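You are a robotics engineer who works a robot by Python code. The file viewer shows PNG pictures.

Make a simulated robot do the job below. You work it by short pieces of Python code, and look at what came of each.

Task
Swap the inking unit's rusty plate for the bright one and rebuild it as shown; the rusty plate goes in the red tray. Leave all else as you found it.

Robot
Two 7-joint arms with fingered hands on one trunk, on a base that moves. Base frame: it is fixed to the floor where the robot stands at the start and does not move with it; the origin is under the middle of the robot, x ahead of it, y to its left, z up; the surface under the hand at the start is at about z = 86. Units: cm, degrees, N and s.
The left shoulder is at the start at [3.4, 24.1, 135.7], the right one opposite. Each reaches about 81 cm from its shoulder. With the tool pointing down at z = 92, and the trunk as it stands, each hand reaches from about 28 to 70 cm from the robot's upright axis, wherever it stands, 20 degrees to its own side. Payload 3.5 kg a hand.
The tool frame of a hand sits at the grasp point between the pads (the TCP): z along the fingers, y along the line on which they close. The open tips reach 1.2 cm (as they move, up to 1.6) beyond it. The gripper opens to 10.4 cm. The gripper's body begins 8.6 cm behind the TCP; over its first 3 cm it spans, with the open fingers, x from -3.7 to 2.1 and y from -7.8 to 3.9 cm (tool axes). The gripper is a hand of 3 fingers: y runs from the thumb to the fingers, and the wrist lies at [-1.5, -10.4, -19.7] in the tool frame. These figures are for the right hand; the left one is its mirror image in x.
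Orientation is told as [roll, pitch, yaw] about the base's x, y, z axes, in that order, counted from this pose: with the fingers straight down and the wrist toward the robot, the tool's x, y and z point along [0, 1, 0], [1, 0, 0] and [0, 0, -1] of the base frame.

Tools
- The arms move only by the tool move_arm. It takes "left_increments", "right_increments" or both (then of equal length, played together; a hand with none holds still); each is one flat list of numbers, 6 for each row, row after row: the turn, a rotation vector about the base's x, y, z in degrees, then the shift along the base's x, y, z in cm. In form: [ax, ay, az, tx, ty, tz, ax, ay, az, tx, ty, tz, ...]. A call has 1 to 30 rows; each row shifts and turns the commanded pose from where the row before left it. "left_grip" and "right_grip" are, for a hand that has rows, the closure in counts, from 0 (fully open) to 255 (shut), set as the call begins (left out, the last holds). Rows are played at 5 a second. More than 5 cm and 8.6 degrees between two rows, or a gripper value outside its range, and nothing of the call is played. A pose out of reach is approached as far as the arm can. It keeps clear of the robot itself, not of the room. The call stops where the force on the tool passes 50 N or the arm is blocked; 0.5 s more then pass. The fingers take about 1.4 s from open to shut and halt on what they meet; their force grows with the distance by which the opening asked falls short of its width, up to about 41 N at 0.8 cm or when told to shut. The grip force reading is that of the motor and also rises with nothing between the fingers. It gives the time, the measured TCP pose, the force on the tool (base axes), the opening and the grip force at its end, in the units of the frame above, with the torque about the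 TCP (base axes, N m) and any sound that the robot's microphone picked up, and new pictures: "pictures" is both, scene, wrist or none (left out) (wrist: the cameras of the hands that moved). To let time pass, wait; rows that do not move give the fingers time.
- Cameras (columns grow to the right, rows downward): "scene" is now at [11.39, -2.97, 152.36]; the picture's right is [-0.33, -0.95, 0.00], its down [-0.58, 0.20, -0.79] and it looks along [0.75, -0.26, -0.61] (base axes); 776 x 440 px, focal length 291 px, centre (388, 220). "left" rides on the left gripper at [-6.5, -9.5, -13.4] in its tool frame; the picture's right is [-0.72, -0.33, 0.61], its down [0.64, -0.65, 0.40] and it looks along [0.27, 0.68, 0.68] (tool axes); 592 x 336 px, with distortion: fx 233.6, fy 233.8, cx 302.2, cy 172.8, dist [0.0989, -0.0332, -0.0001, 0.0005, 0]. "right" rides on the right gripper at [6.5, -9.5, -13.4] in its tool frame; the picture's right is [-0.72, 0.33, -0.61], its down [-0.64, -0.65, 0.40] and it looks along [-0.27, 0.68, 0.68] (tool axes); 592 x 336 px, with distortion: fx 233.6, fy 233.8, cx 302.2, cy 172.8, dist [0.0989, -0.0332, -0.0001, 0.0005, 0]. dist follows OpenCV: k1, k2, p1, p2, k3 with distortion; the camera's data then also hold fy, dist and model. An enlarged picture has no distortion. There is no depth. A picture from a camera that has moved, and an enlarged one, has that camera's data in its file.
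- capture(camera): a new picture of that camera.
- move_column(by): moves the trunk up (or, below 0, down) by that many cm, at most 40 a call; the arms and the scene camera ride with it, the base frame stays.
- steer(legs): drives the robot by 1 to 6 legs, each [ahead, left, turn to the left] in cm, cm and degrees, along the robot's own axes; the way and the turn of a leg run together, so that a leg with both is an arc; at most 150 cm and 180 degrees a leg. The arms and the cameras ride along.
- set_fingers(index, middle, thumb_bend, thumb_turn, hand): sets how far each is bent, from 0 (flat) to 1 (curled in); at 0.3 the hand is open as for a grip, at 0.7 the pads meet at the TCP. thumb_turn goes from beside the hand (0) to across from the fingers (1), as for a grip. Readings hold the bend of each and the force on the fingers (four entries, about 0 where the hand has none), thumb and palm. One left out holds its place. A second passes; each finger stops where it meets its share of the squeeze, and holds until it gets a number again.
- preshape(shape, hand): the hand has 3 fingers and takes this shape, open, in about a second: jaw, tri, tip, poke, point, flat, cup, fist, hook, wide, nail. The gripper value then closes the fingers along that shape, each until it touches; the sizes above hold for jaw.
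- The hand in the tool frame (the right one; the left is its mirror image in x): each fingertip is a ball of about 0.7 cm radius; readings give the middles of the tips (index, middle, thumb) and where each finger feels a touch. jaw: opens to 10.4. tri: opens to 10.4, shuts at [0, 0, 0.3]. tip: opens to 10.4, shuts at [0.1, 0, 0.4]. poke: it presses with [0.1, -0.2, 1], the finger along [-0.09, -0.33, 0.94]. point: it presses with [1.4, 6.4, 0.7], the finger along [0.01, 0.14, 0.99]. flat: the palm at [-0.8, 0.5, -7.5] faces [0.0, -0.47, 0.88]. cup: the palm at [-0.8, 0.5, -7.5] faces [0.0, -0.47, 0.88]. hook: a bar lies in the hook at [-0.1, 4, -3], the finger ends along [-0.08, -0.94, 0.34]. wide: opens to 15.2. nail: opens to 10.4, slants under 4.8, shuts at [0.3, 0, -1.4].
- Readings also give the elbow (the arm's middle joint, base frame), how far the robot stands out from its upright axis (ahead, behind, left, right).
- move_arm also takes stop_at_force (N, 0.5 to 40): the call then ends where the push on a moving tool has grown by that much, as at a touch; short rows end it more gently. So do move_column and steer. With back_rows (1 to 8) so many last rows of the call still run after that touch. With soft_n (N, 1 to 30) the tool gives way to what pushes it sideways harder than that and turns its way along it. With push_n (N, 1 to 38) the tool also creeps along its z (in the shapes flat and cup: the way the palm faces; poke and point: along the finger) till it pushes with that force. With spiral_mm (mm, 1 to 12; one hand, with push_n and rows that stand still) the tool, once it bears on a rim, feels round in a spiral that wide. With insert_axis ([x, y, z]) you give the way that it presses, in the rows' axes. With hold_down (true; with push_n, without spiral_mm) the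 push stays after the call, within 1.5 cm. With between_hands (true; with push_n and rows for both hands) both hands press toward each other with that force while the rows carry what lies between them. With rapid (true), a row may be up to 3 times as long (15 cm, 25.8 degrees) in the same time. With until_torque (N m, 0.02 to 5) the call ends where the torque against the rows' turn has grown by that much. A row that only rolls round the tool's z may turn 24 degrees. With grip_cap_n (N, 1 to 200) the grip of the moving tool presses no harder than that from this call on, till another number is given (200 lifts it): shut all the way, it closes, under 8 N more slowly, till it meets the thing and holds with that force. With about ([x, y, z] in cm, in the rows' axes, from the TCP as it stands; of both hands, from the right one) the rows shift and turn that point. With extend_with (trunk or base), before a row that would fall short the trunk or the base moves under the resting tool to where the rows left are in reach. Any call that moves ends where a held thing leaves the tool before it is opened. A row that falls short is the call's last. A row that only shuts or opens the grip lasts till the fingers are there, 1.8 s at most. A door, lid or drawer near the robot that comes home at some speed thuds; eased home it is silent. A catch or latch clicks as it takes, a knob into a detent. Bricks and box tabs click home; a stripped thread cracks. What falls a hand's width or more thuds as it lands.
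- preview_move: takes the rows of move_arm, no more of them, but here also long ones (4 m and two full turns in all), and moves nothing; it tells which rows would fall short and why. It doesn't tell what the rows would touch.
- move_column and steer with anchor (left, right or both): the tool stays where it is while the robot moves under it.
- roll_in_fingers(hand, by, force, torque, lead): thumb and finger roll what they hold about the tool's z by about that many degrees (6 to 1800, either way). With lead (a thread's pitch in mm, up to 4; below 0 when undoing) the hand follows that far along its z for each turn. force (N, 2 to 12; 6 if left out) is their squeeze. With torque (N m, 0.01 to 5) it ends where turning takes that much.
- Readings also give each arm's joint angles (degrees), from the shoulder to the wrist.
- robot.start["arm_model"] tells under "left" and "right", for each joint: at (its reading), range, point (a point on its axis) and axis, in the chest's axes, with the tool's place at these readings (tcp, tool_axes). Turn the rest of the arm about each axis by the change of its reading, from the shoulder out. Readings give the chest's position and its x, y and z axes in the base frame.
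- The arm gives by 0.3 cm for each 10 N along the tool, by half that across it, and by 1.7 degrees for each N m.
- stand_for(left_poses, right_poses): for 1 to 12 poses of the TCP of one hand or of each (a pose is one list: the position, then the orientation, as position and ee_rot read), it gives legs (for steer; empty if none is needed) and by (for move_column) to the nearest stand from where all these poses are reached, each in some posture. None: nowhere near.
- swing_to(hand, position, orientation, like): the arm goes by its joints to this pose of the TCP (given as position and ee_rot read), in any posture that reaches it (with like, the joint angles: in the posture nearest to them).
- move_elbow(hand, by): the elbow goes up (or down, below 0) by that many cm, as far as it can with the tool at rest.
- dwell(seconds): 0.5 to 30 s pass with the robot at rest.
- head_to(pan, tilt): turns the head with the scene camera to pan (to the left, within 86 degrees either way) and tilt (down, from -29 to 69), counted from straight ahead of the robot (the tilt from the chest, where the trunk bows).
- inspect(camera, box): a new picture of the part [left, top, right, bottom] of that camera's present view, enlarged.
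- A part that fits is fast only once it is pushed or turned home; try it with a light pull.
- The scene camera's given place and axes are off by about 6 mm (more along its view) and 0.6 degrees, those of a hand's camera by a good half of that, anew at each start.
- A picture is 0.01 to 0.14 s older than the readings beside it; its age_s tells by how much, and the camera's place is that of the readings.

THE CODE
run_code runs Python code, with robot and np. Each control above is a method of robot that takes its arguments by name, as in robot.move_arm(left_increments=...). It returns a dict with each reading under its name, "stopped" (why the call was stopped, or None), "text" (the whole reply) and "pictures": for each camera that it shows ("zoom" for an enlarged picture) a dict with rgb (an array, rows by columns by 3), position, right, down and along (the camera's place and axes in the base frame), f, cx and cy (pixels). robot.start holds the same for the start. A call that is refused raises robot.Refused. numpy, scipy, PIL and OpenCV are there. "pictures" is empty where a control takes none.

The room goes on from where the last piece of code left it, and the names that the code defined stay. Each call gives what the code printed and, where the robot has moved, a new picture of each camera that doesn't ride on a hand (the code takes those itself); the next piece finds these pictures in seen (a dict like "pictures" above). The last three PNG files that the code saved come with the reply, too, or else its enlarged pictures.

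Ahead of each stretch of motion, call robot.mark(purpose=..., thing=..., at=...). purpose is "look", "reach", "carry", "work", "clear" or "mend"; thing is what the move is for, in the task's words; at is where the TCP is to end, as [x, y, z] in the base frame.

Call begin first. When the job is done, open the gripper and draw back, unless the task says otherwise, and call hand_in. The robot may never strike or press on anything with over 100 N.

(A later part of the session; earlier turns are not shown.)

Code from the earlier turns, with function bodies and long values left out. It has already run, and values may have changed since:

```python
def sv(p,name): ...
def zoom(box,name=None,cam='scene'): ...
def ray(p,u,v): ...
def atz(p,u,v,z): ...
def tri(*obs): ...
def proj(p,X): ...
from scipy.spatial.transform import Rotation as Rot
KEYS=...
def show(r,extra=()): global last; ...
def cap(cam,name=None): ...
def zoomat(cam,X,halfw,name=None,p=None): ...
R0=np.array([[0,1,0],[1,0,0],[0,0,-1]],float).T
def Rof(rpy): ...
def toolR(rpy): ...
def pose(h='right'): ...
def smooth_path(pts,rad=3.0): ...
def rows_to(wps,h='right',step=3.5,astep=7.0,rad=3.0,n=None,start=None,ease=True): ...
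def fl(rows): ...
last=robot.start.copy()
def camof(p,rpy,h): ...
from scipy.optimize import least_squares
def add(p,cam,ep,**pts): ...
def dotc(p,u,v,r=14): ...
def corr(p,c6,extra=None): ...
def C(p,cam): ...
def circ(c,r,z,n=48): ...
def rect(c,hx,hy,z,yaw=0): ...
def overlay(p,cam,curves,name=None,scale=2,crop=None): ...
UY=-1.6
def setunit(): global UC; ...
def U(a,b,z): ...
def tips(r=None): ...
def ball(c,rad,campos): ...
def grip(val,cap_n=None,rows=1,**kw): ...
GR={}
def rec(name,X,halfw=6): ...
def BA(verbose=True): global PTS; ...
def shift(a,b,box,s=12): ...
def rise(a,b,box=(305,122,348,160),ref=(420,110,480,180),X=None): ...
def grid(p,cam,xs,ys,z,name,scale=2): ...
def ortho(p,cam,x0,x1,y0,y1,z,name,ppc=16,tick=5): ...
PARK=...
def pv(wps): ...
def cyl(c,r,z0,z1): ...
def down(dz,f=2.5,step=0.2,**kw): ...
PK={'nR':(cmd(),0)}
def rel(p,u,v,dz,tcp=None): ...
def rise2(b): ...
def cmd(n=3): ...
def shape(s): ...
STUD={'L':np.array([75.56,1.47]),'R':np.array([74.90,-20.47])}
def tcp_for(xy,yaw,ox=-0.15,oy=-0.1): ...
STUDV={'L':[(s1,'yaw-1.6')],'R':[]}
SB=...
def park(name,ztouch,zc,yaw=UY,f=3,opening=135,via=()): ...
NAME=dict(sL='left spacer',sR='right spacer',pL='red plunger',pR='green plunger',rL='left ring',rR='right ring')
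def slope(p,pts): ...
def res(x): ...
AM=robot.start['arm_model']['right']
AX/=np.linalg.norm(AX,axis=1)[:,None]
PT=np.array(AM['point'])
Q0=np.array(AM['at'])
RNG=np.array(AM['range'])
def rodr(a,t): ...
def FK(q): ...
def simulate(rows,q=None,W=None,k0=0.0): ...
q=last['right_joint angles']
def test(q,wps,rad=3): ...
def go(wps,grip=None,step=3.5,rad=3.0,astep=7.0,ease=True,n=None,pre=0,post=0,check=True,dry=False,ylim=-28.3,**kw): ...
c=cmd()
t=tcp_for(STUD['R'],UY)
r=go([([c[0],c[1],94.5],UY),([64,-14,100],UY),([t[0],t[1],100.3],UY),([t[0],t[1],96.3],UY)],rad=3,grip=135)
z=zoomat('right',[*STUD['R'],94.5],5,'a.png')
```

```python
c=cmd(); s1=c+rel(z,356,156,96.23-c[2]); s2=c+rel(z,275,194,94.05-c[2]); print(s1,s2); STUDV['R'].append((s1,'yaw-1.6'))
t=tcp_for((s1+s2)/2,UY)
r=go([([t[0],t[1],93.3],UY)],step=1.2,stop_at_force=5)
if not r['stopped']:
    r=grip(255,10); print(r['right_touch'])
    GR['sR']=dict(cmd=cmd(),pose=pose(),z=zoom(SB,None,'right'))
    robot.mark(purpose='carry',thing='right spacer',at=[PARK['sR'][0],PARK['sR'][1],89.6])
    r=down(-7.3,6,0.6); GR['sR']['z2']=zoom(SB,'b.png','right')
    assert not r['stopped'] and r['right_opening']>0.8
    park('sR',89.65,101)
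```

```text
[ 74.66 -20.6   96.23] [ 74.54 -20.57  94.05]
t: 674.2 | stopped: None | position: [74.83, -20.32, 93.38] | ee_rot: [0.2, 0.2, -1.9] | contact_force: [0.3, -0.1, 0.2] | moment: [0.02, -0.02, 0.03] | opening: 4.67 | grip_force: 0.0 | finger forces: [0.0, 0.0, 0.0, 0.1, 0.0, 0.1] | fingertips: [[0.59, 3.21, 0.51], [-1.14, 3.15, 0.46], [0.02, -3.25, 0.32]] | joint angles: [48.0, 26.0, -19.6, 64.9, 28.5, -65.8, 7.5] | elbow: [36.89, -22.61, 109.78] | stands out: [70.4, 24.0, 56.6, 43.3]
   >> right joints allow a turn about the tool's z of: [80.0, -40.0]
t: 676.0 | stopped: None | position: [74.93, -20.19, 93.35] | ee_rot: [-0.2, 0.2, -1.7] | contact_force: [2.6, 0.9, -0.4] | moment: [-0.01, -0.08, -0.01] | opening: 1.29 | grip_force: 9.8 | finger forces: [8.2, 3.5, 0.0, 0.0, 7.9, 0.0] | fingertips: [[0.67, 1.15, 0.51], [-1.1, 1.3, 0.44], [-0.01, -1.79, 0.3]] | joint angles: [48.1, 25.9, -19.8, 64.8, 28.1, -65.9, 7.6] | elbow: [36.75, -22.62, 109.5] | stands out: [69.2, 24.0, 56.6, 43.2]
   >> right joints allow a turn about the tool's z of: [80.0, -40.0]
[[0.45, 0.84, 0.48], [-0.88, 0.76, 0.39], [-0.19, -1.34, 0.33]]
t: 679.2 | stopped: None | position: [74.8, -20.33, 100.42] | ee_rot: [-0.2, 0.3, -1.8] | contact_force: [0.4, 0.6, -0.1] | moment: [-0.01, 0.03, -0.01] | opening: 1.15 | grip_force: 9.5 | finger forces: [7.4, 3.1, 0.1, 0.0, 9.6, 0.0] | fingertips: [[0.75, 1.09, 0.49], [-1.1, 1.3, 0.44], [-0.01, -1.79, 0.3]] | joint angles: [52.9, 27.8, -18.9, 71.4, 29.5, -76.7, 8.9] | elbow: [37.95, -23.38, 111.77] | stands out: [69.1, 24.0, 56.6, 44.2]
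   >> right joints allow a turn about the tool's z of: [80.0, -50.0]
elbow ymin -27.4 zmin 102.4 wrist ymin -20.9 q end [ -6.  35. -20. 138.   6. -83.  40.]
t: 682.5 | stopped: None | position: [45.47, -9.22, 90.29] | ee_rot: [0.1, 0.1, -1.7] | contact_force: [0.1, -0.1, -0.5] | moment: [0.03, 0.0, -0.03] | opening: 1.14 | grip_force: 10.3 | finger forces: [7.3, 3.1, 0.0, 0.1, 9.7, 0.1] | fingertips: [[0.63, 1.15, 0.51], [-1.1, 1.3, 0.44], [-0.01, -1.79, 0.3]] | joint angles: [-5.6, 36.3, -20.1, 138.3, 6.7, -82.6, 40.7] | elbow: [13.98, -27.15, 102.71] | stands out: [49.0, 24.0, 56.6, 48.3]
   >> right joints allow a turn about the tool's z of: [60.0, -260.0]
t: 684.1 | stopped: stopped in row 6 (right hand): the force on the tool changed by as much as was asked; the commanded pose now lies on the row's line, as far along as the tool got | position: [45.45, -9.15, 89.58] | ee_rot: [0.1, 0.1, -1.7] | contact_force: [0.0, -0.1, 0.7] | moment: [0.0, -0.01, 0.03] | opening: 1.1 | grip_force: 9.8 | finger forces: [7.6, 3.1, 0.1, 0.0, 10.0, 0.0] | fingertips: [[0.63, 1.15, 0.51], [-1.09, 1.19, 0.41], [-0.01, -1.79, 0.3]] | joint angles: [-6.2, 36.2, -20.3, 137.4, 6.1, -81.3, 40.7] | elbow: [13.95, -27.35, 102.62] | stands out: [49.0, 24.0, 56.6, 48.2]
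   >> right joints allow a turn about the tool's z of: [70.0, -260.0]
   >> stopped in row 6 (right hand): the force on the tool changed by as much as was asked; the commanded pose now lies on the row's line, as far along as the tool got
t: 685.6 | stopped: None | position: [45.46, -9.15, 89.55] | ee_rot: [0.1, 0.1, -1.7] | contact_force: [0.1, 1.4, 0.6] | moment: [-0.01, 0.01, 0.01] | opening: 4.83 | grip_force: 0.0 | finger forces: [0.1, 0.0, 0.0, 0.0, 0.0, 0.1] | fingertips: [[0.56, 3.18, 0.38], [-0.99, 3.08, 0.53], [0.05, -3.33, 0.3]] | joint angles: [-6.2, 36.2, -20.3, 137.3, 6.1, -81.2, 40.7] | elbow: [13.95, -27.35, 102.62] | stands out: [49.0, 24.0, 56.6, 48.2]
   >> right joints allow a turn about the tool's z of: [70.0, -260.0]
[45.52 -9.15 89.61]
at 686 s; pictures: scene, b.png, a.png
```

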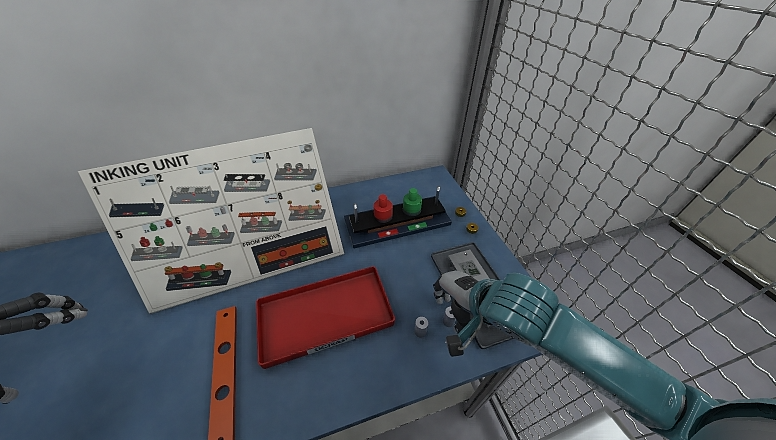

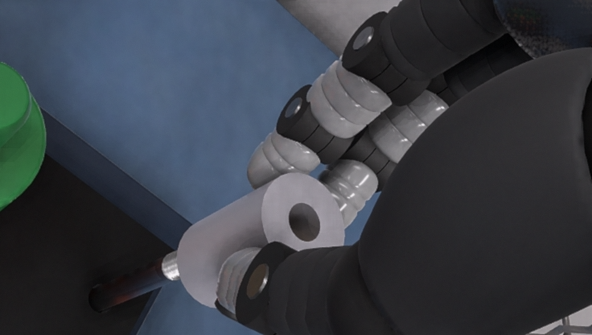

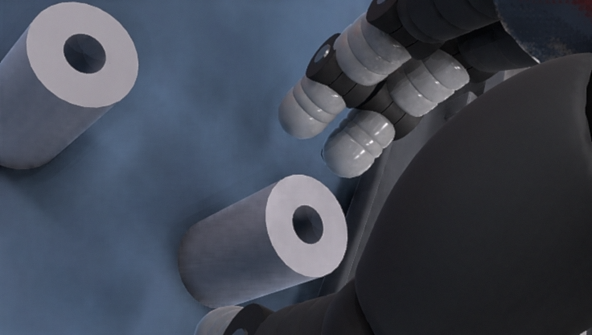

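```python
def parked(name,u,v,ztop):
    g=GR[name+'_park']; PK[name]=g['cmd']+rel(g['z'],u,v,ztop-g['cmd'][2],g['pose'][0]); print(name,PK[name])
parked('sR',308,225,90.5)
CUP={'L':U(0,4,0)[:2]+[-0.05,-0.04],'R':U(0,-4,0)[:2]+[-0.1,-0.05]}; print(CUP)
c=cmd(); t=tcp_for(CUP['R'],UY,oy=-0.2)
robot.mark(purpose='reach',thing='green plunger',at=[t[0],t[1],95.6])
r=go([([c[0],c[1],94.5],UY),([64,-12,100.3],UY),([t[0],t[1],100.8],UY),([t[0],t[1],98.2],UY)],rad=3,grip=135)
z=zoomat('right',[*CUP['R'],94.5],7,'a.png'); print(cmd())
```

```text
sR [45.36 -9.38 90.5 ]
{'L': array([75.28, -5.53]), 'R': array([ 75.  , -13.54])}
elbow ymin -27.4 zmin 102.4 wrist ymin -14.6 q end [ 52.  21. -24.  73.  24. -76.  16.]
t: 688.8 | stopped: None | position: [75.22, -13.37, 98.26] | ee_rot: [-0.2, -0.1, -1.7] | contact_force: [0.1, -0.2, 0.6] | moment: [-0.02, -0.01, 0.02] | opening: 4.84 | grip_force: 0.1 | finger forces: [0.0, 0.0, 0.0, 0.0, 0.0, 0.0] | fingertips: [[0.56, 3.18, 0.38], [-1.1, 3.23, 0.38], [0.05, -3.33, 0.3]] | joint angles: [51.5, 21.1, -22.9, 72.8, 23.0, -75.6, 15.8] | elbow: [38.33, -20.04, 109.89] | stands out: [70.8, 24.0, 56.5, 40.8]
   >> right joints allow a turn about the tool's z of: [80.0, -60.0]
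[ 75.2  -13.37  98.17]
at 689 s; pictures: scene, a.png
```

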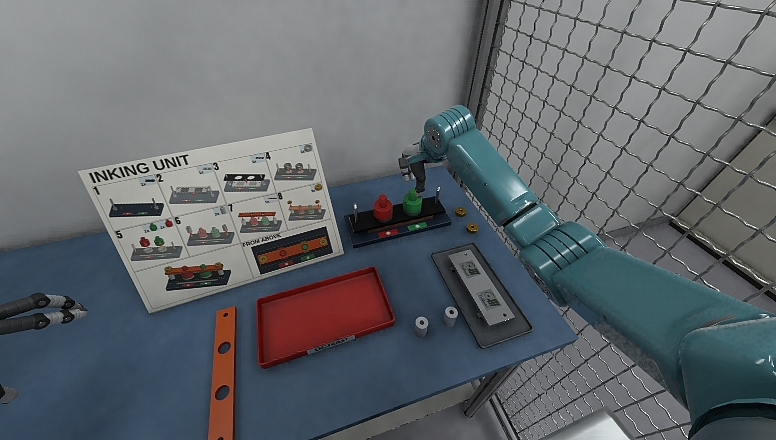

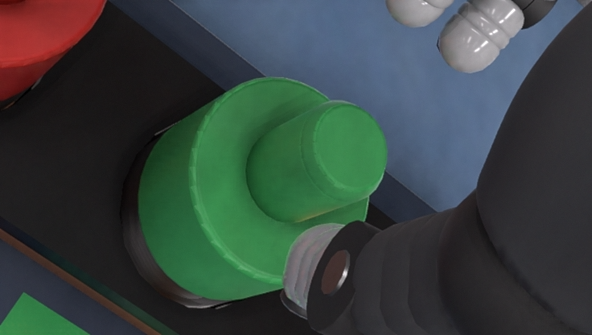

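```python
c=cmd(); s1=c+rel(z,350,147,96.65-c[2]); print(s1)
t=tcp_for((s1[:2]+CUP['R'])/2,UY,oy=-0.2)
r=go([([t[0],t[1],95.7],UY)],step=1.2,stop_at_force=5)
PB=[205,150,365,290]
if not r['stopped']:
    r=grip(255,12); print(r['right_touch'])
    GR['pR']=dict(cmd=cmd(),pose=pose(),z=zoom(PB,'a.png','right'))
    robot.mark(purpose='carry',thing='green plunger',at=[PARK['pR'][0],PARK['pR'][1],91.5])
    r=down(-3.5,7,0.4); GR['pR']['z2']=zoom(PB,'b.png','right'); zl=zoomat('left',U(0,-4,94),7,'c.png')
```

```text
[ 75.03 -13.43  96.65]
t: 690.4 | stopped: None | position: [75.26, -13.28, 95.79] | ee_rot: [-0.2, -0.2, -1.7] | contact_force: [0.0, 0.6, -0.3] | moment: [0.01, -0.01, -0.02] | opening: 4.84 | grip_force: 0.0 | finger forces: [0.0, 0.0, 0.0, 0.1, 0.0, 0.1] | fingertips: [[0.56, 3.18, 0.38], [-1.1, 3.23, 0.38], [0.05, -3.33, 0.3]] | joint angles: [49.6, 20.6, -23.2, 71.0, 22.2, -72.1, 15.8] | elbow: [37.67, -19.82, 109.28] | stands out: [70.8, 24.0, 56.6, 40.5]
   >> right joints allow a turn about the tool's z of: [80.0, -60.0]
t: 692.1 | stopped: None | position: [75.27, -13.29, 95.79] | ee_rot: [-0.2, -0.2, -1.7] | contact_force: [0.4, -0.5, 0.5] | moment: [0.01, 0.01, -0.01] | opening: 1.3 | grip_force: 8.5 | finger forces: [6.2, 2.0, 0.1, 0.0, 7.3, 0.0] | fingertips: [[0.65, 1.19, 0.34], [-1.13, 1.14, 0.4], [0.05, -1.83, 0.28]] | joint angles: [49.6, 20.6, -23.2, 70.9, 22.2, -72.1, 15.8] | elbow: [37.91, -19.67, 109.1] | stands out: [69.4, 24.0, 56.6, 40.5]
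   >> right joints allow a turn about the tool's z of: [80.0, -60.0]
[[0.39, 0.64, 0.36], [-0.7, 0.71, 0.37], [-0.1, -1.26, 0.17]]
t: 694.3 | stopped: None | position: [75.31, -13.35, 99.22] | ee_rot: [-0.2, -0.2, -1.7] | contact_force: [-1.1, -0.8, -0.8] | moment: [0.0, 0.01, 0.04] | opening: 1.12 | grip_force: 12.0 | finger forces: [9.1, 3.3, 0.0, 0.0, 11.4, 0.1] | fingertips: [[0.55, 0.96, 0.54], [-1.13, 1.06, 0.36], [-0.14, -1.81, 0.19]] | joint angles: [52.2, 21.1, -22.6, 73.7, 23.0, -77.1, 15.9] | elbow: [38.62, -19.82, 110.34] | stands out: [69.4, 24.0, 56.6, 40.8]
   >> right joints allow a turn about the tool's z of: [80.0, -60.0]
at 694 s; pictures: scene, a.png, b.png, c.png
```

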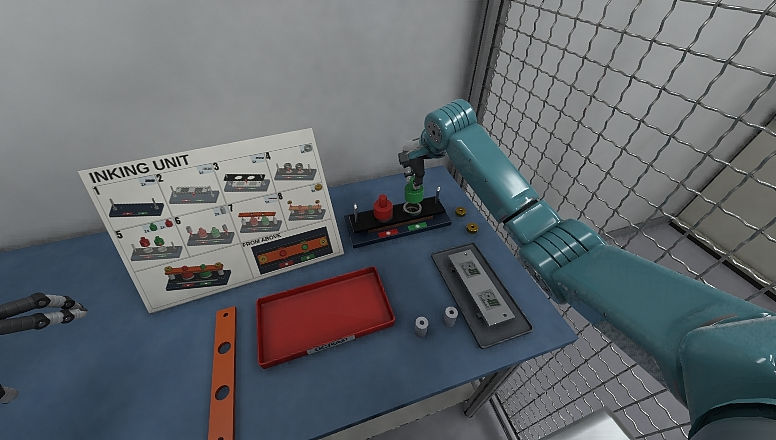

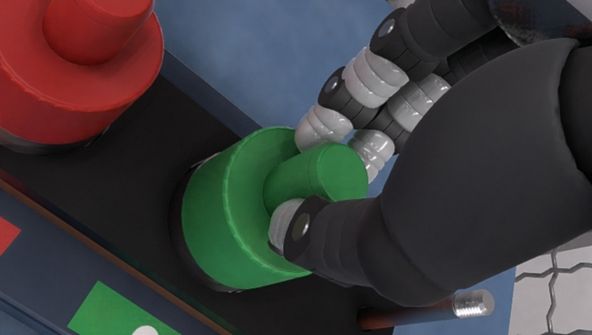

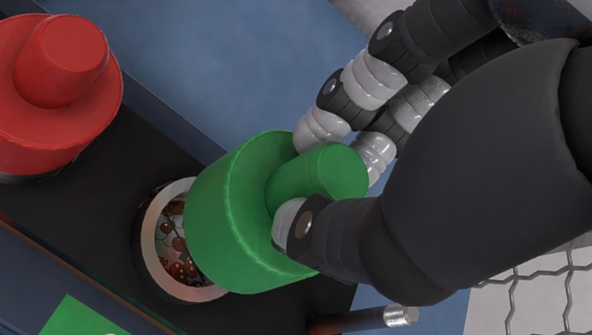

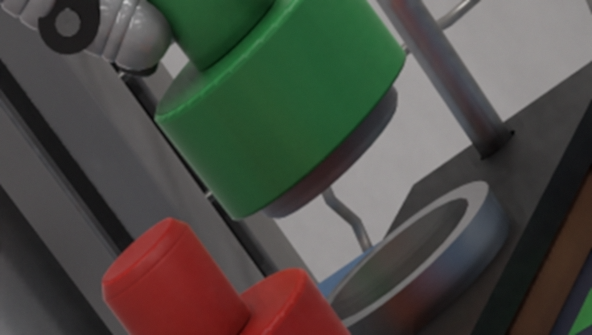

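```python
def park(name,ztouch,zc,yaw=UY,f=3,opening=135,via=(),margin=0.6,box=None):
    c=cmd(); x,y=PARK[name]
    d=np.array([x,y])-c[:2]; d/=np.linalg.norm(d)
    r=go([([c[0],c[1],max(c[2]+0.3,zc)],None)]+list(via)+[([x-2.5*d[0],y-2.5*d[1],max(zc-3,ztouch+4)],yaw),([x,y,ztouch+2.5],yaw),([x,y,ztouch+margin],yaw)],rad=2.5)
    r=down(2*margin+0.2,f,0.2)
    assert r['stopped'],'no touch'
    robot.mark(purpose='clear',thing=NAME[name],at=[x,y,ztouch+6])
    r=grip(opening)
    GR[name+'_park']=dict(cmd=cmd(),pose=pose(),z=zoom(box or SB,'a.png','right')); print(GR[name+'_park']['cmd'])
overlay(zl,'left',cyl(CUP['R'],2.4,94.5,97.5)+[circ(CUP['R'],1.85,93.9),circ(CUP['R'],2.35,91.0),circ(CUP['R'],1.9,91.0)],'b.png')
park('pR',91.7,99.5,margin=0.8,box=PB)
```

```text
elbow ymin -25.0 zmin 101.7 wrist ymin -14.2 q end [ 12.  31. -21. 126.  14. -87.  35.]
t: 696.8 | stopped: None | position: [53.78, -9.12, 92.44] | ee_rot: [0.1, 0.2, -1.1] | contact_force: [0.0, -0.1, -0.6] | moment: [-0.03, 0.0, 0.01] | opening: 1.13 | grip_force: 12.1 | finger forces: [9.1, 3.8, 0.1, 0.0, 11.3, 0.1] | fingertips: [[0.55, 0.96, 0.54], [-1.13, 1.06, 0.36], [-0.14, -1.81, 0.19]] | joint angles: [12.3, 32.0, -21.0, 125.9, 14.7, -86.5, 35.0] | elbow: [21.78, -25.25, 101.77] | stands out: [49.0, 24.0, 56.6, 46.3]
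   >> right joints allow a turn about the tool's z of: [70.0, -230.0]
t: 698.6 | stopped: stopped in row 6 (right hand): the force on the tool changed by as much as was asked; the commanded pose now lies on the row's line, as far along as the tool got | position: [53.76, -9.18, 91.71] | ee_rot: [0.1, 0.2, -1.1] | contact_force: [-0.7, -0.2, 0.4] | moment: [0.01, 0.02, 0.01] | opening: 1.1 | grip_force: 11.9 | finger forces: [10.1, 4.2, 0.1, 0.0, 11.8, 0.0] | fingertips: [[0.55, 0.96, 0.54], [-1.17, 1.0, 0.37], [0.01, -1.82, 0.3]] | joint angles: [11.5, 31.9, -21.3, 125.1, 13.9, -85.0, 35.0] | elbow: [21.53, -25.09, 101.91] | stands out: [49.0, 24.0, 56.6, 46.2]
   >> right joints allow a turn about the tool's z of: [70.0, -230.0]
   >> stopped in row 6 (right hand): the force on the tool changed by as much as was asked; the commanded pose now lies on the row's line, as far along as the tool got
t: 700.0 | stopped: None | position: [53.75, -9.18, 91.71] | ee_rot: [0.2, 0.2, -1.1] | contact_force: [0.0, -0.1, -0.2] | moment: [0.03, 0.0, 0.01] | opening: 4.85 | grip_force: 0.0 | finger forces: [0.0, 0.1, 0.0, 0.0, 0.1, 0.0] | fingertips: [[0.64, 3.24, 0.36], [-1.1, 3.19, 0.45], [0.01, -3.29, 0.37]] | joint angles: [11.5, 31.9, -21.3, 125.1, 14.0, -85.1, 35.0] | elbow: [21.53, -25.09, 101.91] | stands out: [49.4, 24.0, 56.6, 46.2]
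   >> right joints allow a turn about the tool's z of: [70.0, -230.0]
[53.75 -9.11 91.7 ]
at 700 s; pictures: scene, b.png, a.png
```

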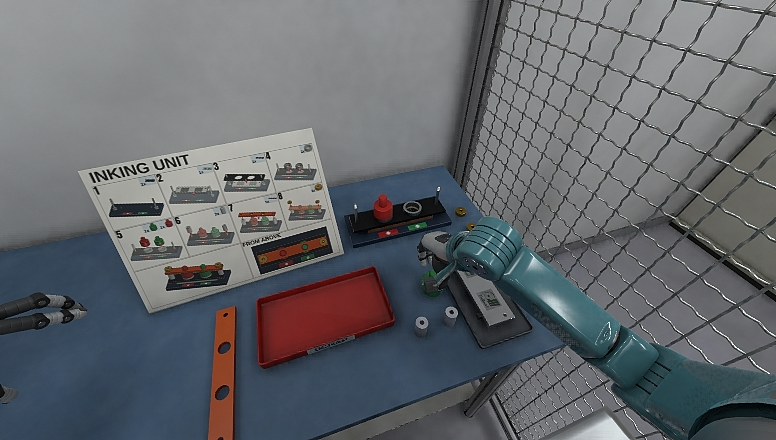

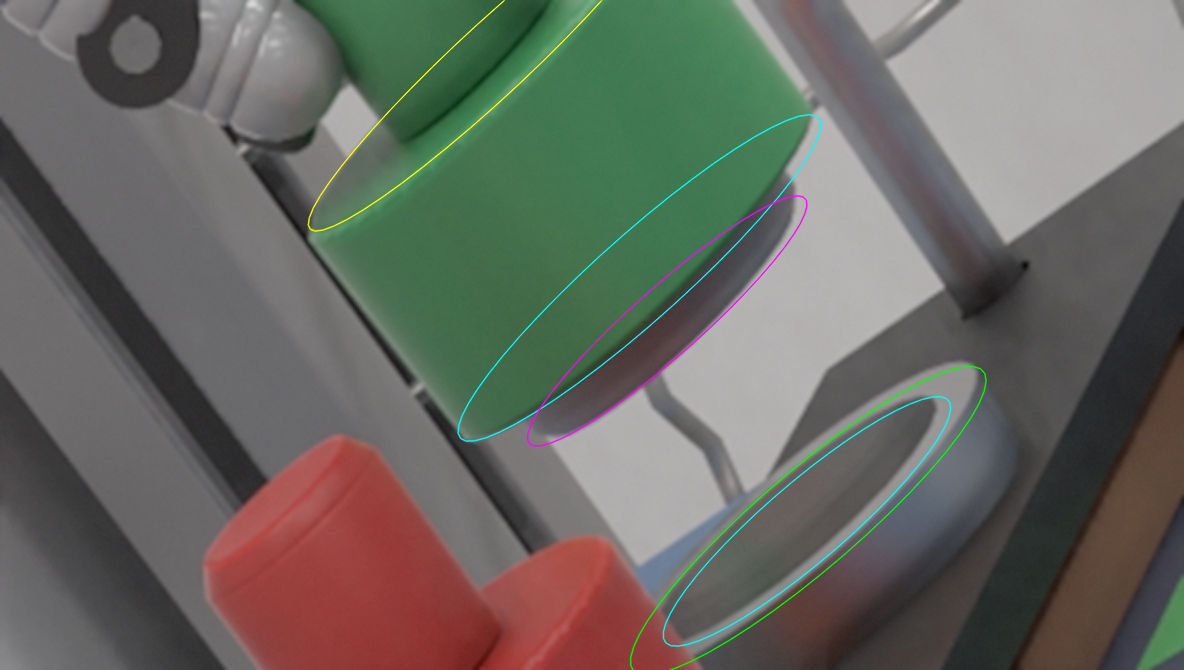

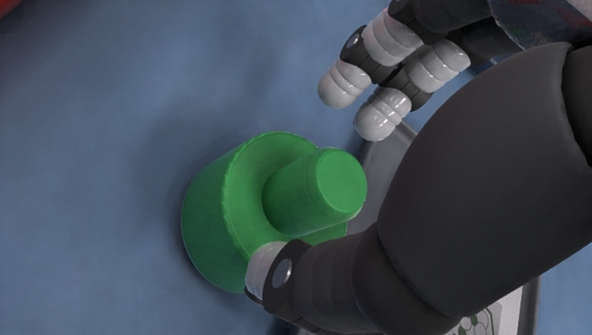

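```python
parked('pR',341,181,92.63)
c=cmd(); t=tcp_for(CUP['L'],UY,oy=-0.25)
robot.mark(purpose='reach',thing='red plunger',at=[t[0],t[1],95.7])
r=go([([c[0],c[1],96],UY),([66,-7,100.3],UY),([t[0],t[1],100.8],UY),([t[0],t[1],98.2],UY)],rad=2.5,grip=135)
z=zoomat('right',[*CUP['L'],94.5],7,'a.png'); print(cmd())
```

```text
pR [53.31 -9.23 92.63]
elbow ymin -25.2 zmin 102.0 wrist ymin -10.4 q end [ 54.  13. -28.  72.  17. -78.  23.]
t: 702.7 | stopped: None | position: [75.7, -5.37, 98.0] | ee_rot: [0.1, 0.0, -1.7] | contact_force: [0.4, 0.1, 0.2] | moment: [0.01, -0.02, -0.01] | opening: 4.9 | grip_force: 0.0 | finger forces: [0.0, 0.1, 0.0, 0.1, 0.1, 0.1] | fingertips: [[0.64, 3.24, 0.36], [-1.1, 3.19, 0.45], [0.1, -3.25, 0.36]] | joint angles: [53.4, 12.7, -27.5, 71.6, 16.2, -77.5, 23.1] | elbow: [39.65, -15.57, 109.88] | stands out: [71.3, 24.0, 56.6, 36.4]
   >> right joints allow a turn about the tool's z of: [70.0, -70.0]
[75.57 -5.38 98.19]
at 703 s; pictures: scene, a.png
```

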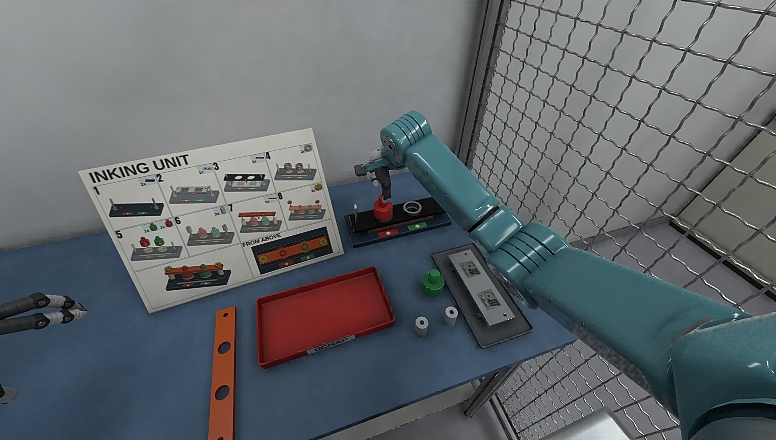

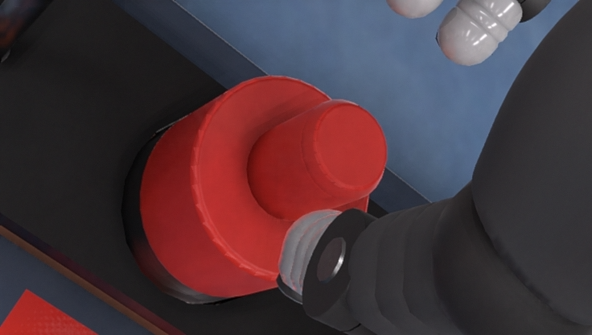

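```python
c=cmd(); s1=c+rel(z,350,145,96.65-c[2]); print(s1)
t=tcp_for((s1[:2]+CUP['L'])/2,UY,oy=-0.3)
r=go([([t[0],t[1],95.7],UY)],step=1.2,stop_at_force=5)
if not r['stopped']:
    r=grip(255,12); print(r['right_touch'])
    GR['pL']=dict(cmd=cmd(),pose=pose(),z=zoom(PB,None,'right'))
    robot.mark(purpose='carry',thing='red plunger',at=[PARK['pL'][0],PARK['pL'][1],91.7])
    r=down(-3.0,7,0.5); GR['pL']['z2']=zoom(PB,'b.png','right')
    assert not r['stopped'] and r['right_opening']>0.7
    park('pL',91.7,99.5,margin=0.5,box=PB)
    ZU2=zoomat('scene',U(0,0,90),15,'c.png')
```

```text
[75.4  -5.52 96.65]
t: 704.2 | stopped: None | position: [75.71, -5.39, 95.69] | ee_rot: [0.1, -0.1, -1.7] | contact_force: [0.1, -0.1, 0.1] | moment: [0.0, 0.02, -0.01] | opening: 4.9 | grip_force: 0.1 | finger forces: [0.0, 0.0, 0.1, 0.0, 0.0, 0.2] | fingertips: [[0.64, 3.24, 0.36], [-1.1, 3.19, 0.45], [0.1, -3.25, 0.36]] | joint angles: [51.5, 12.4, -27.8, 69.6, 15.4, -73.8, 23.2] | elbow: [39.26, -15.4, 108.85] | stands out: [71.2, 24.0, 56.6, 36.2]
   >> right joints allow a turn about the tool's z of: [70.0, -60.0]
t: 706.2 | stopped: None | position: [75.72, -5.42, 95.7] | ee_rot: [0.1, -0.1, -1.7] | contact_force: [-0.4, 0.1, -0.1] | moment: [-0.03, -0.02, -0.01] | opening: 1.64 | grip_force: 8.5 | finger forces: [5.7, 2.8, 0.0, 0.1, 8.5, 0.0] | fingertips: [[0.6, 1.32, 0.44], [-1.16, 1.06, 0.38], [-0.03, -1.66, 0.16]] | joint angles: [51.5, 12.5, -27.8, 69.6, 15.4, -73.8, 23.2] | elbow: [39.06, -15.44, 109.14] | stands out: [69.8, 24.0, 56.6, 36.2]
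   >> right joints allow a turn about the tool's z of: [70.0, -60.0]
[[0.38, 0.81, 0.4], [-0.88, 0.85, 0.4], [-0.02, -1.16, 0.23]]
t: 707.8 | stopped: None | position: [75.61, -5.34, 98.69] | ee_rot: [0.1, -0.1, -1.7] | contact_force: [0.4, 0.4, -0.8] | moment: [0.02, -0.02, 0.02] | opening: 1.54 | grip_force: 11.7 | finger forces: [6.5, 4.4, 0.0, 0.0, 9.5, 0.0] | fingertips: [[0.73, 1.28, 0.32], [-1.14, 1.19, 0.33], [-0.01, -1.68, 0.3]] | joint angles: [53.7, 12.7, -27.1, 72.1, 16.2, -78.3, 22.9] | elbow: [39.85, -15.52, 109.92] | stands out: [69.8, 24.0, 56.6, 36.4]
   >> right joints allow a turn about the tool's z of: [70.0, -60.0]
elbow ymin -20.9 zmin 100.4 wrist ymin -6.4 q end [ 17.  24. -31. 124.   5. -92.  39.]
t: 710.2 | stopped: None | position: [53.97, -2.67, 92.09] | ee_rot: [0.1, -0.1, -1.7] | contact_force: [0.6, -0.7, -1.7] | moment: [0.02, 0.01, 0.0] | opening: 1.54 | grip_force: 12.5 | finger forces: [6.4, 4.2, 0.1, 0.0, 9.4, 0.0] | fingertips: [[0.73, 1.28, 0.32], [-1.14, 1.19, 0.33], [0.03, -1.73, 0.23]] | joint angles: [17.1, 24.0, -31.3, 124.2, 5.0, -91.5, 39.8] | elbow: [24.33, -20.83, 100.39] | stands out: [49.0, 24.0, 56.5, 42.0]
   >> right joints allow a turn about the tool's z of: [60.0, -240.0]
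t: 711.8 | stopped: stopped in row 6 (right hand): the force on the tool changed by as much as was asked; the commanded pose now lies on the row's line, as far along as the tool got | position: [53.88, -2.64, 91.48] | ee_rot: [0.1, -0.1, -1.7] | contact_force: [0.1, 0.2, 0.2] | moment: [0.01, -0.03, -0.01] | opening: 1.54 | grip_force: 12.1 | finger forces: [6.8, 4.6, 0.1, 0.0, 10.0, 0.1] | fingertips: [[0.73, 1.28, 0.32], [-1.14, 1.19, 0.33], [0.03, -1.73, 0.23]] | joint angles: [16.5, 23.9, -31.6, 123.4, 4.5, -90.2, 39.9] | elbow: [23.99, -20.71, 100.68] | stands out: [49.0, 24.0, 56.6, 42.0]
   >> right joints allow a turn about the tool's z of: [60.0, -240.0]
   >> stopped in row 6 (right hand): the force on the tool changed by as much as was asked; the commanded pose now lies on the row's line, as far along as the tool got
t: 713.4 | stopped: None | position: [53.89, -2.65, 91.46] | ee_rot: [0.1, -0.1, -1.7] | contact_force: [-0.3, -0.9, -0.8] | moment: [0.02, 0.02, 0.04] | opening: 4.76 | grip_force: 0.1 | finger forces: [0.0, 0.0, 0.0, 0.1, 0.0, 0.1] | fingertips: [[0.57, 3.06, 0.41], [-1.15, 3.06, 0.41], [0.04, -3.36, 0.27]] | joint angles: [16.5, 23.9, -31.5, 123.4, 4.5, -90.2, 39.9] | elbow: [23.99, -20.71, 100.68] | stands out: [49.5, 24.0, 56.6, 42.0]
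   >> right joints allow a turn about the tool's z of: [60.0, -240.0]
[53.91 -2.64 91.5 ]
at 713 s; pictures: scene, b.png, a.png, c.png
```

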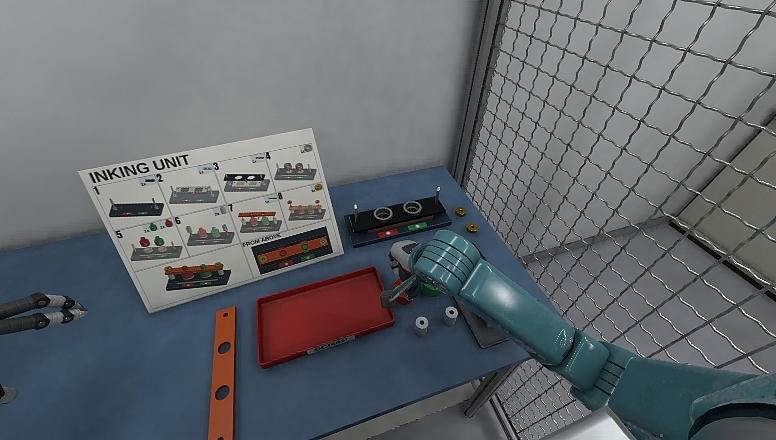

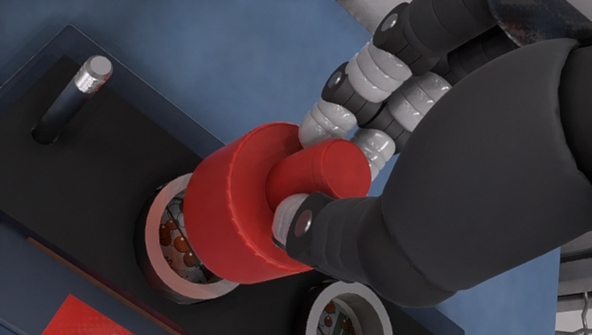

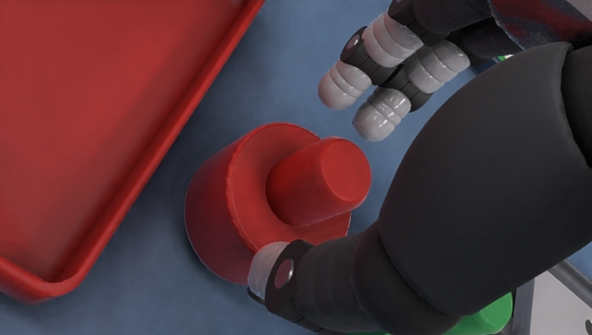

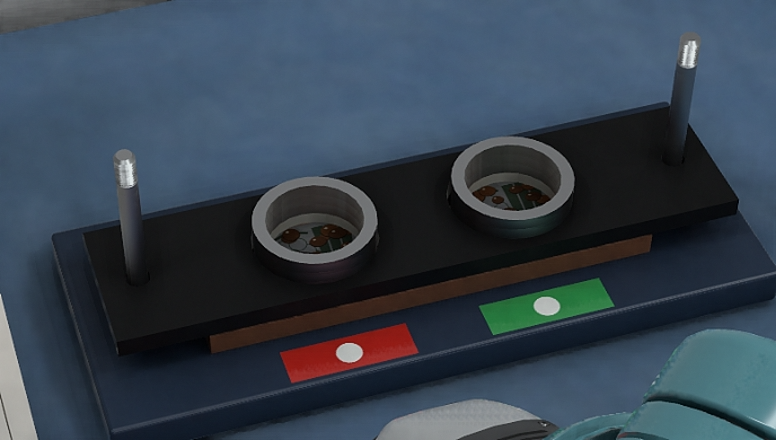

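```python
parked('pL',345,171,92.63)
q=C(ZU2,'scene'); print(atz(q,314.5,220,91.0),atz(q,513,178,91.0))
c=cmd(); t=tcp_for(CUP['R'],UY,ox=-0.15,oy=-0.15)
robot.mark(purpose='reach',thing='right ring',at=[t[0],t[1],90.95])
r=go([([c[0],c[1],96],UY),([66,-9,97],UY),([t[0],t[1],96.5],UY),([t[0],t[1],93.2],UY)],rad=2.5,grip=95)
z=zoomat('right',[*CUP['R'],91],7,'a.png'); print(cmd())
```

```text
pL [53.74 -2.75 92.63]
[75.27 -5.56 91.  ] [ 74.93 -13.6   91.  ]
elbow ymin -21.4 zmin 100.6 wrist ymin -14.6 q end [ 48.  20. -23.  69.  22. -68.  15.]
t: 716.3 | stopped: None | position: [75.11, -13.38, 93.18] | ee_rot: [0.1, 0.1, -1.6] | contact_force: [-0.3, 0.3, -0.3] | moment: [0.02, 0.04, -0.01] | opening: 6.29 | grip_force: 0.0 | finger forces: [0.0, 0.0, 0.0, 0.1, 0.0, 0.0] | fingertips: [[0.59, 3.86, 0.37], [-1.16, 3.93, 0.34], [-0.1, -3.99, 0.28]] | joint angles: [47.9, 19.7, -22.7, 68.5, 21.4, -68.8, 15.0] | elbow: [37.24, -19.53, 108.16] | stands out: [71.1, 24.0, 56.6, 40.0]
   >> right joints allow a turn about the tool's z of: [70.0, -50.0]
[ 75.1  -13.38  93.18]
at 716 s; pictures: scene, a.png
```

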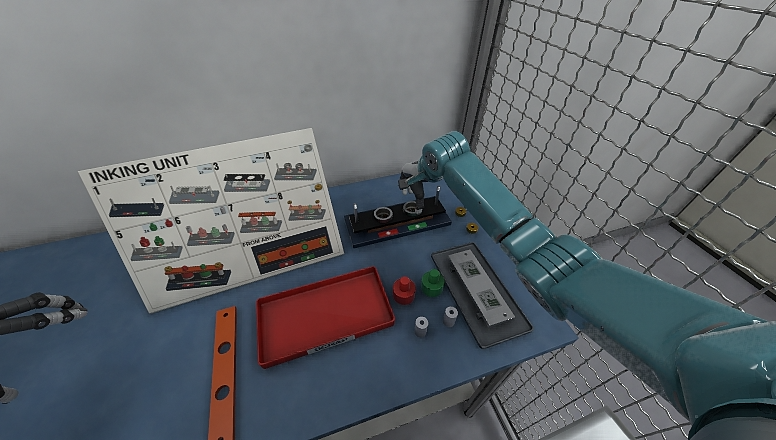

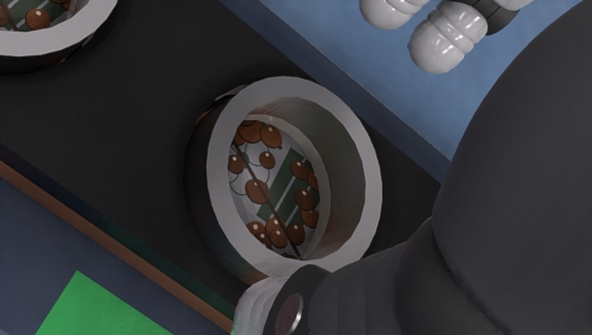

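```python
from scipy.ndimage import map_coordinates,gaussian_filter
def fitcirc(p,cam,c,r,z,search=0.25,fitr=True,n=72,arcs=None,show_=None,minc=4):
    q=C(p,cam); im=gaussian_filter(p['rgb'].astype(float),(0.8,0.8,0)); c=np.array(c[:2],float); r0=r
    th=np.linspace(0,2*np.pi,n,endpoint=False)
    if arcs: th=np.array([t for t in th if any((np.degrees(t)-a)%360<=(b-a)%360 for a,b in arcs)])
    for it,s in enumerate((search,search*0.6,search*0.35)):
        P=[];ds=np.linspace(-s,s,41)
        for t in th:
            X=np.c_[c[0]+(r+ds)*np.cos(t),c[1]+(r+ds)*np.sin(t),np.full(41,z)]; uv=proj(q,X)-0.5
            if uv.min()<1 or uv[:,0].max()>im.shape[1]-2 or uv[:,1].max()>im.shape[0]-2: continue
            v=np.stack([map_coordinates(im[...,k],[uv[:,1],uv[:,0]],order=1) for k in range(3)],1)
            g=np.linalg.norm(np.gradient(v,axis=0),axis=1)/np.linalg.norm(uv[1]-uv[0]); k=g.argmax()
            if g[k]>minc and 0<k<40: P.append(X[k,:2])
        P=np.array(P)
        f=least_squares(lambda x:np.r_[np.linalg.norm(P-x[:2],axis=1)-x[2],0 if fitr else 30*(x[2]-r0)],[*c,r],loss='cauchy',f_scale=0.015)
        c=f.x[:2];r=f.x[2]
    e=np.abs(f.fun[:-1]); 
    if show_: overlay(p,cam,[circ(c,r,z)],show_)
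    return c,r,int((e<0.03).sum())
def toc(xy):
    """picture (reading) coordinates -> commanded coordinates"""
    return np.array(xy[:2])+(cmd()-pose()[0])[:2]
dz=pose()[0][2]-cmd()[2]
a=fitcirc(z,'right',CUP['R'],2.35,91.0+dz,show_='b.png'); b=fitcirc(z,'right',a[0],1.85,91.0+dz,0.15); print(a,b,toc(a[0]))
RING={'R':toc(a[0])}
t=tcp_for(RING['R'],UY,ox=-0.15,oy=-0.15)
r=go([([t[0],t[1],90.98],UY)],step=1.0,stop_at_force=4)
if not r['stopped']:
    r=grip(255,10); print(r['right_touch'])
    GR['rR']=dict(cmd=cmd(),pose=pose(),z=zoom(PB,'a.png','right')); zoomat('left',U(0,-4,91),7,'c.png')
```

```text
(array([ 75.01, -13.55]), np.float64(2.4059110434937723), 61) (array([ 75.01, -13.55]), np.float64(1.8887658149080162), 68) [ 75.   -13.55]
t: 717.6 | stopped: None | position: [75.17, -13.34, 91.12] | ee_rot: [0.1, 0.1, -1.6] | contact_force: [-0.2, 0.1, 0.0] | moment: [-0.02, 0.02, 0.0] | opening: 6.29 | grip_force: 0.1 | finger forces: [0.0, 0.1, 0.1, 0.0, 0.0, 0.1] | fingertips: [[0.59, 3.86, 0.37], [-1.16, 3.93, 0.34], [-0.1, -3.99, 0.28]] | joint angles: [46.9, 19.0, -23.0, 65.6, 20.8, -65.2, 14.6] | elbow: [37.17, -18.77, 108.03] | stands out: [71.2, 24.0, 56.6, 39.5]
   >> right joints allow a turn about the tool's z of: [70.0, -50.0]
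t: 719.2 | stopped: None | position: [75.17, -13.35, 91.13] | ee_rot: [0.1, 0.1, -1.6] | contact_force: [-0.3, -0.3, -0.1] | moment: [-0.02, -0.01, -0.01] | opening: 4.03 | grip_force: 10.3 | finger forces: [5.6, 3.8, 0.1, 0.0, 8.7, 0.0] | fingertips: [[0.62, 2.6, 0.43], [-1.05, 2.65, 0.41], [0.01, -2.83, 0.31]] | joint angles: [46.9, 19.0, -23.0, 65.6, 20.8, -65.1, 14.7] | elbow: [37.17, -18.77, 108.03] | stands out: [70.5, 24.0, 56.6, 39.6]
   >> right joints allow a turn about the tool's z of: [70.0, -50.0]
[[0.46, 2.19, 0.42], [-1.05, 2.25, 0.33], [-0.06, -2.39, 0.34]]
at 719 s; pictures: scene, b.png, a.png, c.png
```

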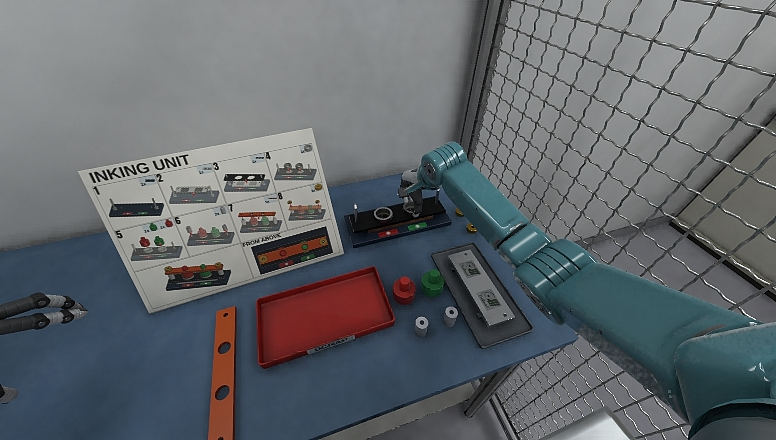

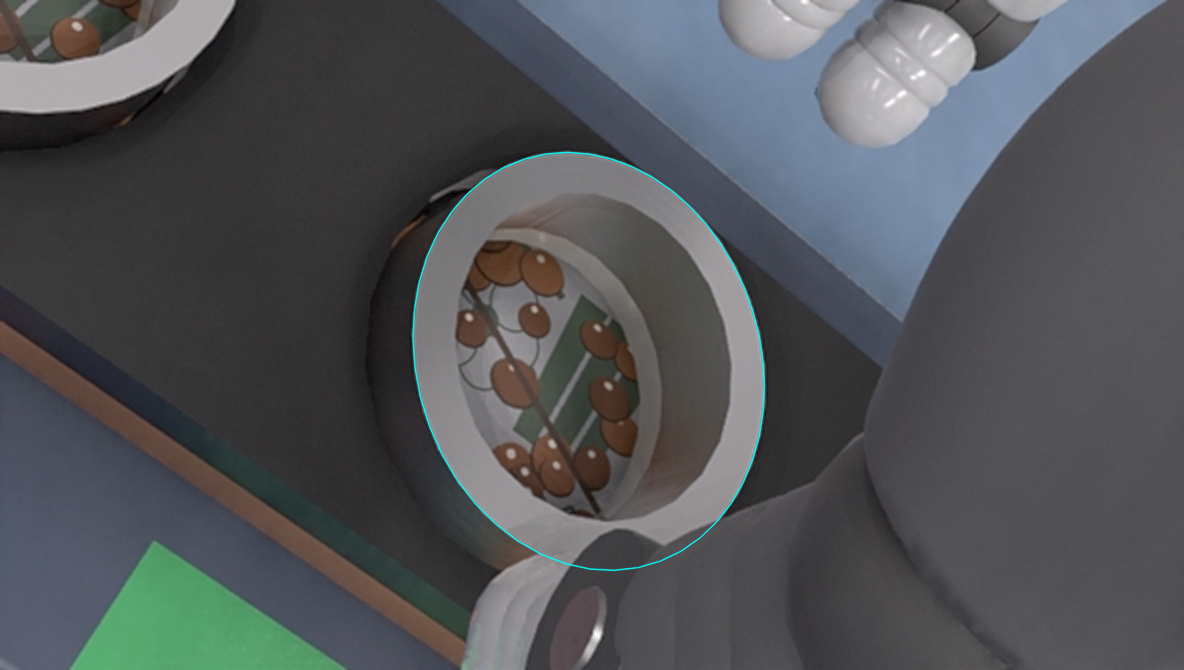

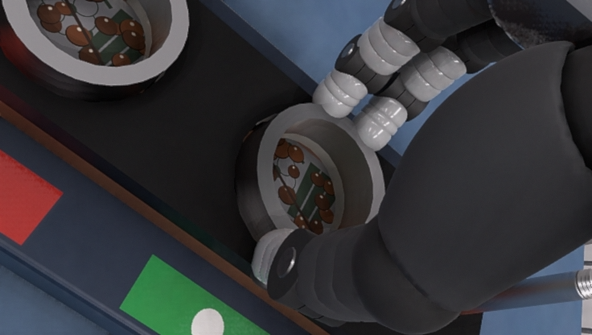

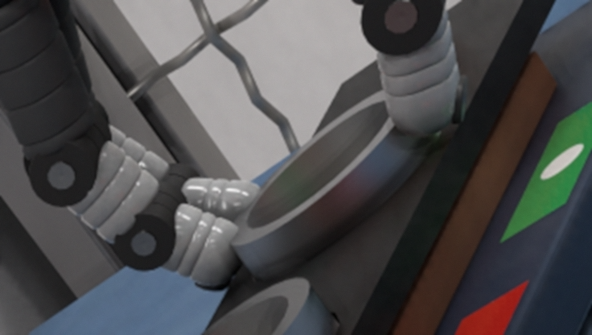

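```python
robot.mark(purpose='carry',thing='right ring',at=[PARK['rR'][0],PARK['rR'][1],88.4])
r=down(-2.6,6,0.4); GR['rR']['z2']=zoom(PB,'b.png','right'); zl=zoomat('left',U(0,-4,92),7,'c.png')
assert not r['stopped'] and r['right_opening']>3.4
park('rR',88.4,94.3,margin=0.6,box=PB,opening=100)
```

```text
t: 721.2 | stopped: None | position: [75.17, -13.53, 93.53] | ee_rot: [0.1, 0.1, -1.7] | contact_force: [0.2, -0.5, -0.9] | moment: [0.01, 0.01, 0.01] | opening: 3.95 | grip_force: 9.8 | finger forces: [5.9, 4.1, 0.1, 0.0, 9.2, 0.1] | fingertips: [[0.62, 2.6, 0.43], [-1.05, 2.65, 0.41], [0.05, -2.93, 0.36]] | joint angles: [48.2, 19.8, -22.5, 68.6, 21.4, -69.2, 14.8] | elbow: [37.31, -19.28, 108.47] | stands out: [70.5, 24.0, 56.5, 40.0]
   >> right joints allow a turn about the tool's z of: [70.0, -50.0]
elbow ymin -21.8 zmin 101.8 wrist ymin -14.3 q end [ 23.  25. -23. 103.  13. -77.  28.]
t: 722.9 | stopped: None | position: [62.16, -9.22, 89.04] | ee_rot: [-0.4, -0.1, -1.2] | contact_force: [-0.3, -0.4, -0.1] | moment: [-0.04, 0.0, -0.01] | opening: 3.97 | grip_force: 10.1 | finger forces: [5.8, 4.0, 0.0, 0.0, 9.0, 0.1] | fingertips: [[0.62, 2.6, 0.43], [-1.05, 2.57, 0.43], [0.05, -2.93, 0.36]] | joint angles: [23.3, 25.3, -24.0, 103.3, 13.7, -76.5, 28.9] | elbow: [27.06, -22.14, 102.02] | stands out: [57.5, 24.0, 56.5, 43.1]
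   >> right joints allow a turn about the tool's z of: [140.0, -130.0]
t: 724.6 | stopped: stopped in row 6 (right hand): the force on the tool changed by as much as was asked; the commanded pose now lies on the row's line, as far along as the tool got | position: [62.35, -9.05, 88.27] | ee_rot: [-0.4, -0.2, -1.1] | contact_force: [0.7, -0.3, 0.6] | moment: [0.01, -0.07, 0.02] | opening: 3.96 | grip_force: 10.5 | finger forces: [6.0, 4.2, 0.1, 0.0, 9.5, 0.0] | fingertips: [[0.62, 2.6, 0.43], [-1.05, 2.57, 0.43], [0.07, -2.95, 0.38]] | joint angles: [23.1, 25.0, -24.2, 102.0, 13.2, -75.2, 28.8] | elbow: [27.06, -21.95, 101.69] | stands out: [57.6, 24.0, 56.6, 42.9]
   >> right joints allow a turn about the tool's z of: [140.0, -130.0]
   >> stopped in row 6 (right hand): the force on the tool changed by as much as was asked; the commanded pose now lies on the row's line, as far along as the tool got
t: 726.0 | stopped: None | position: [62.34, -9.05, 88.24] | ee_rot: [-0.4, -0.1, -1.1] | contact_force: [0.0, 0.0, 0.1] | moment: [0.01, -0.01, -0.01] | opening: 6.24 | grip_force: 0.3 | finger forces: [0.0, 0.1, 0.0, 0.1, 0.0, 0.1] | fingertips: [[0.55, 3.72, 0.36], [-1.07, 3.93, 0.4], [-0.07, -3.9, 0.23]] | joint angles: [23.1, 25.0, -24.2, 102.0, 13.3, -75.2, 28.8] | elbow: [27.06, -21.95, 101.69] | stands out: [58.3, 24.0, 56.6, 42.9]
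   >> right joints allow a turn about the tool's z of: [140.0, -130.0]
[62.29 -9.08 88.22]
at 726 s; pictures: scene, b.png, c.png, a.png
```

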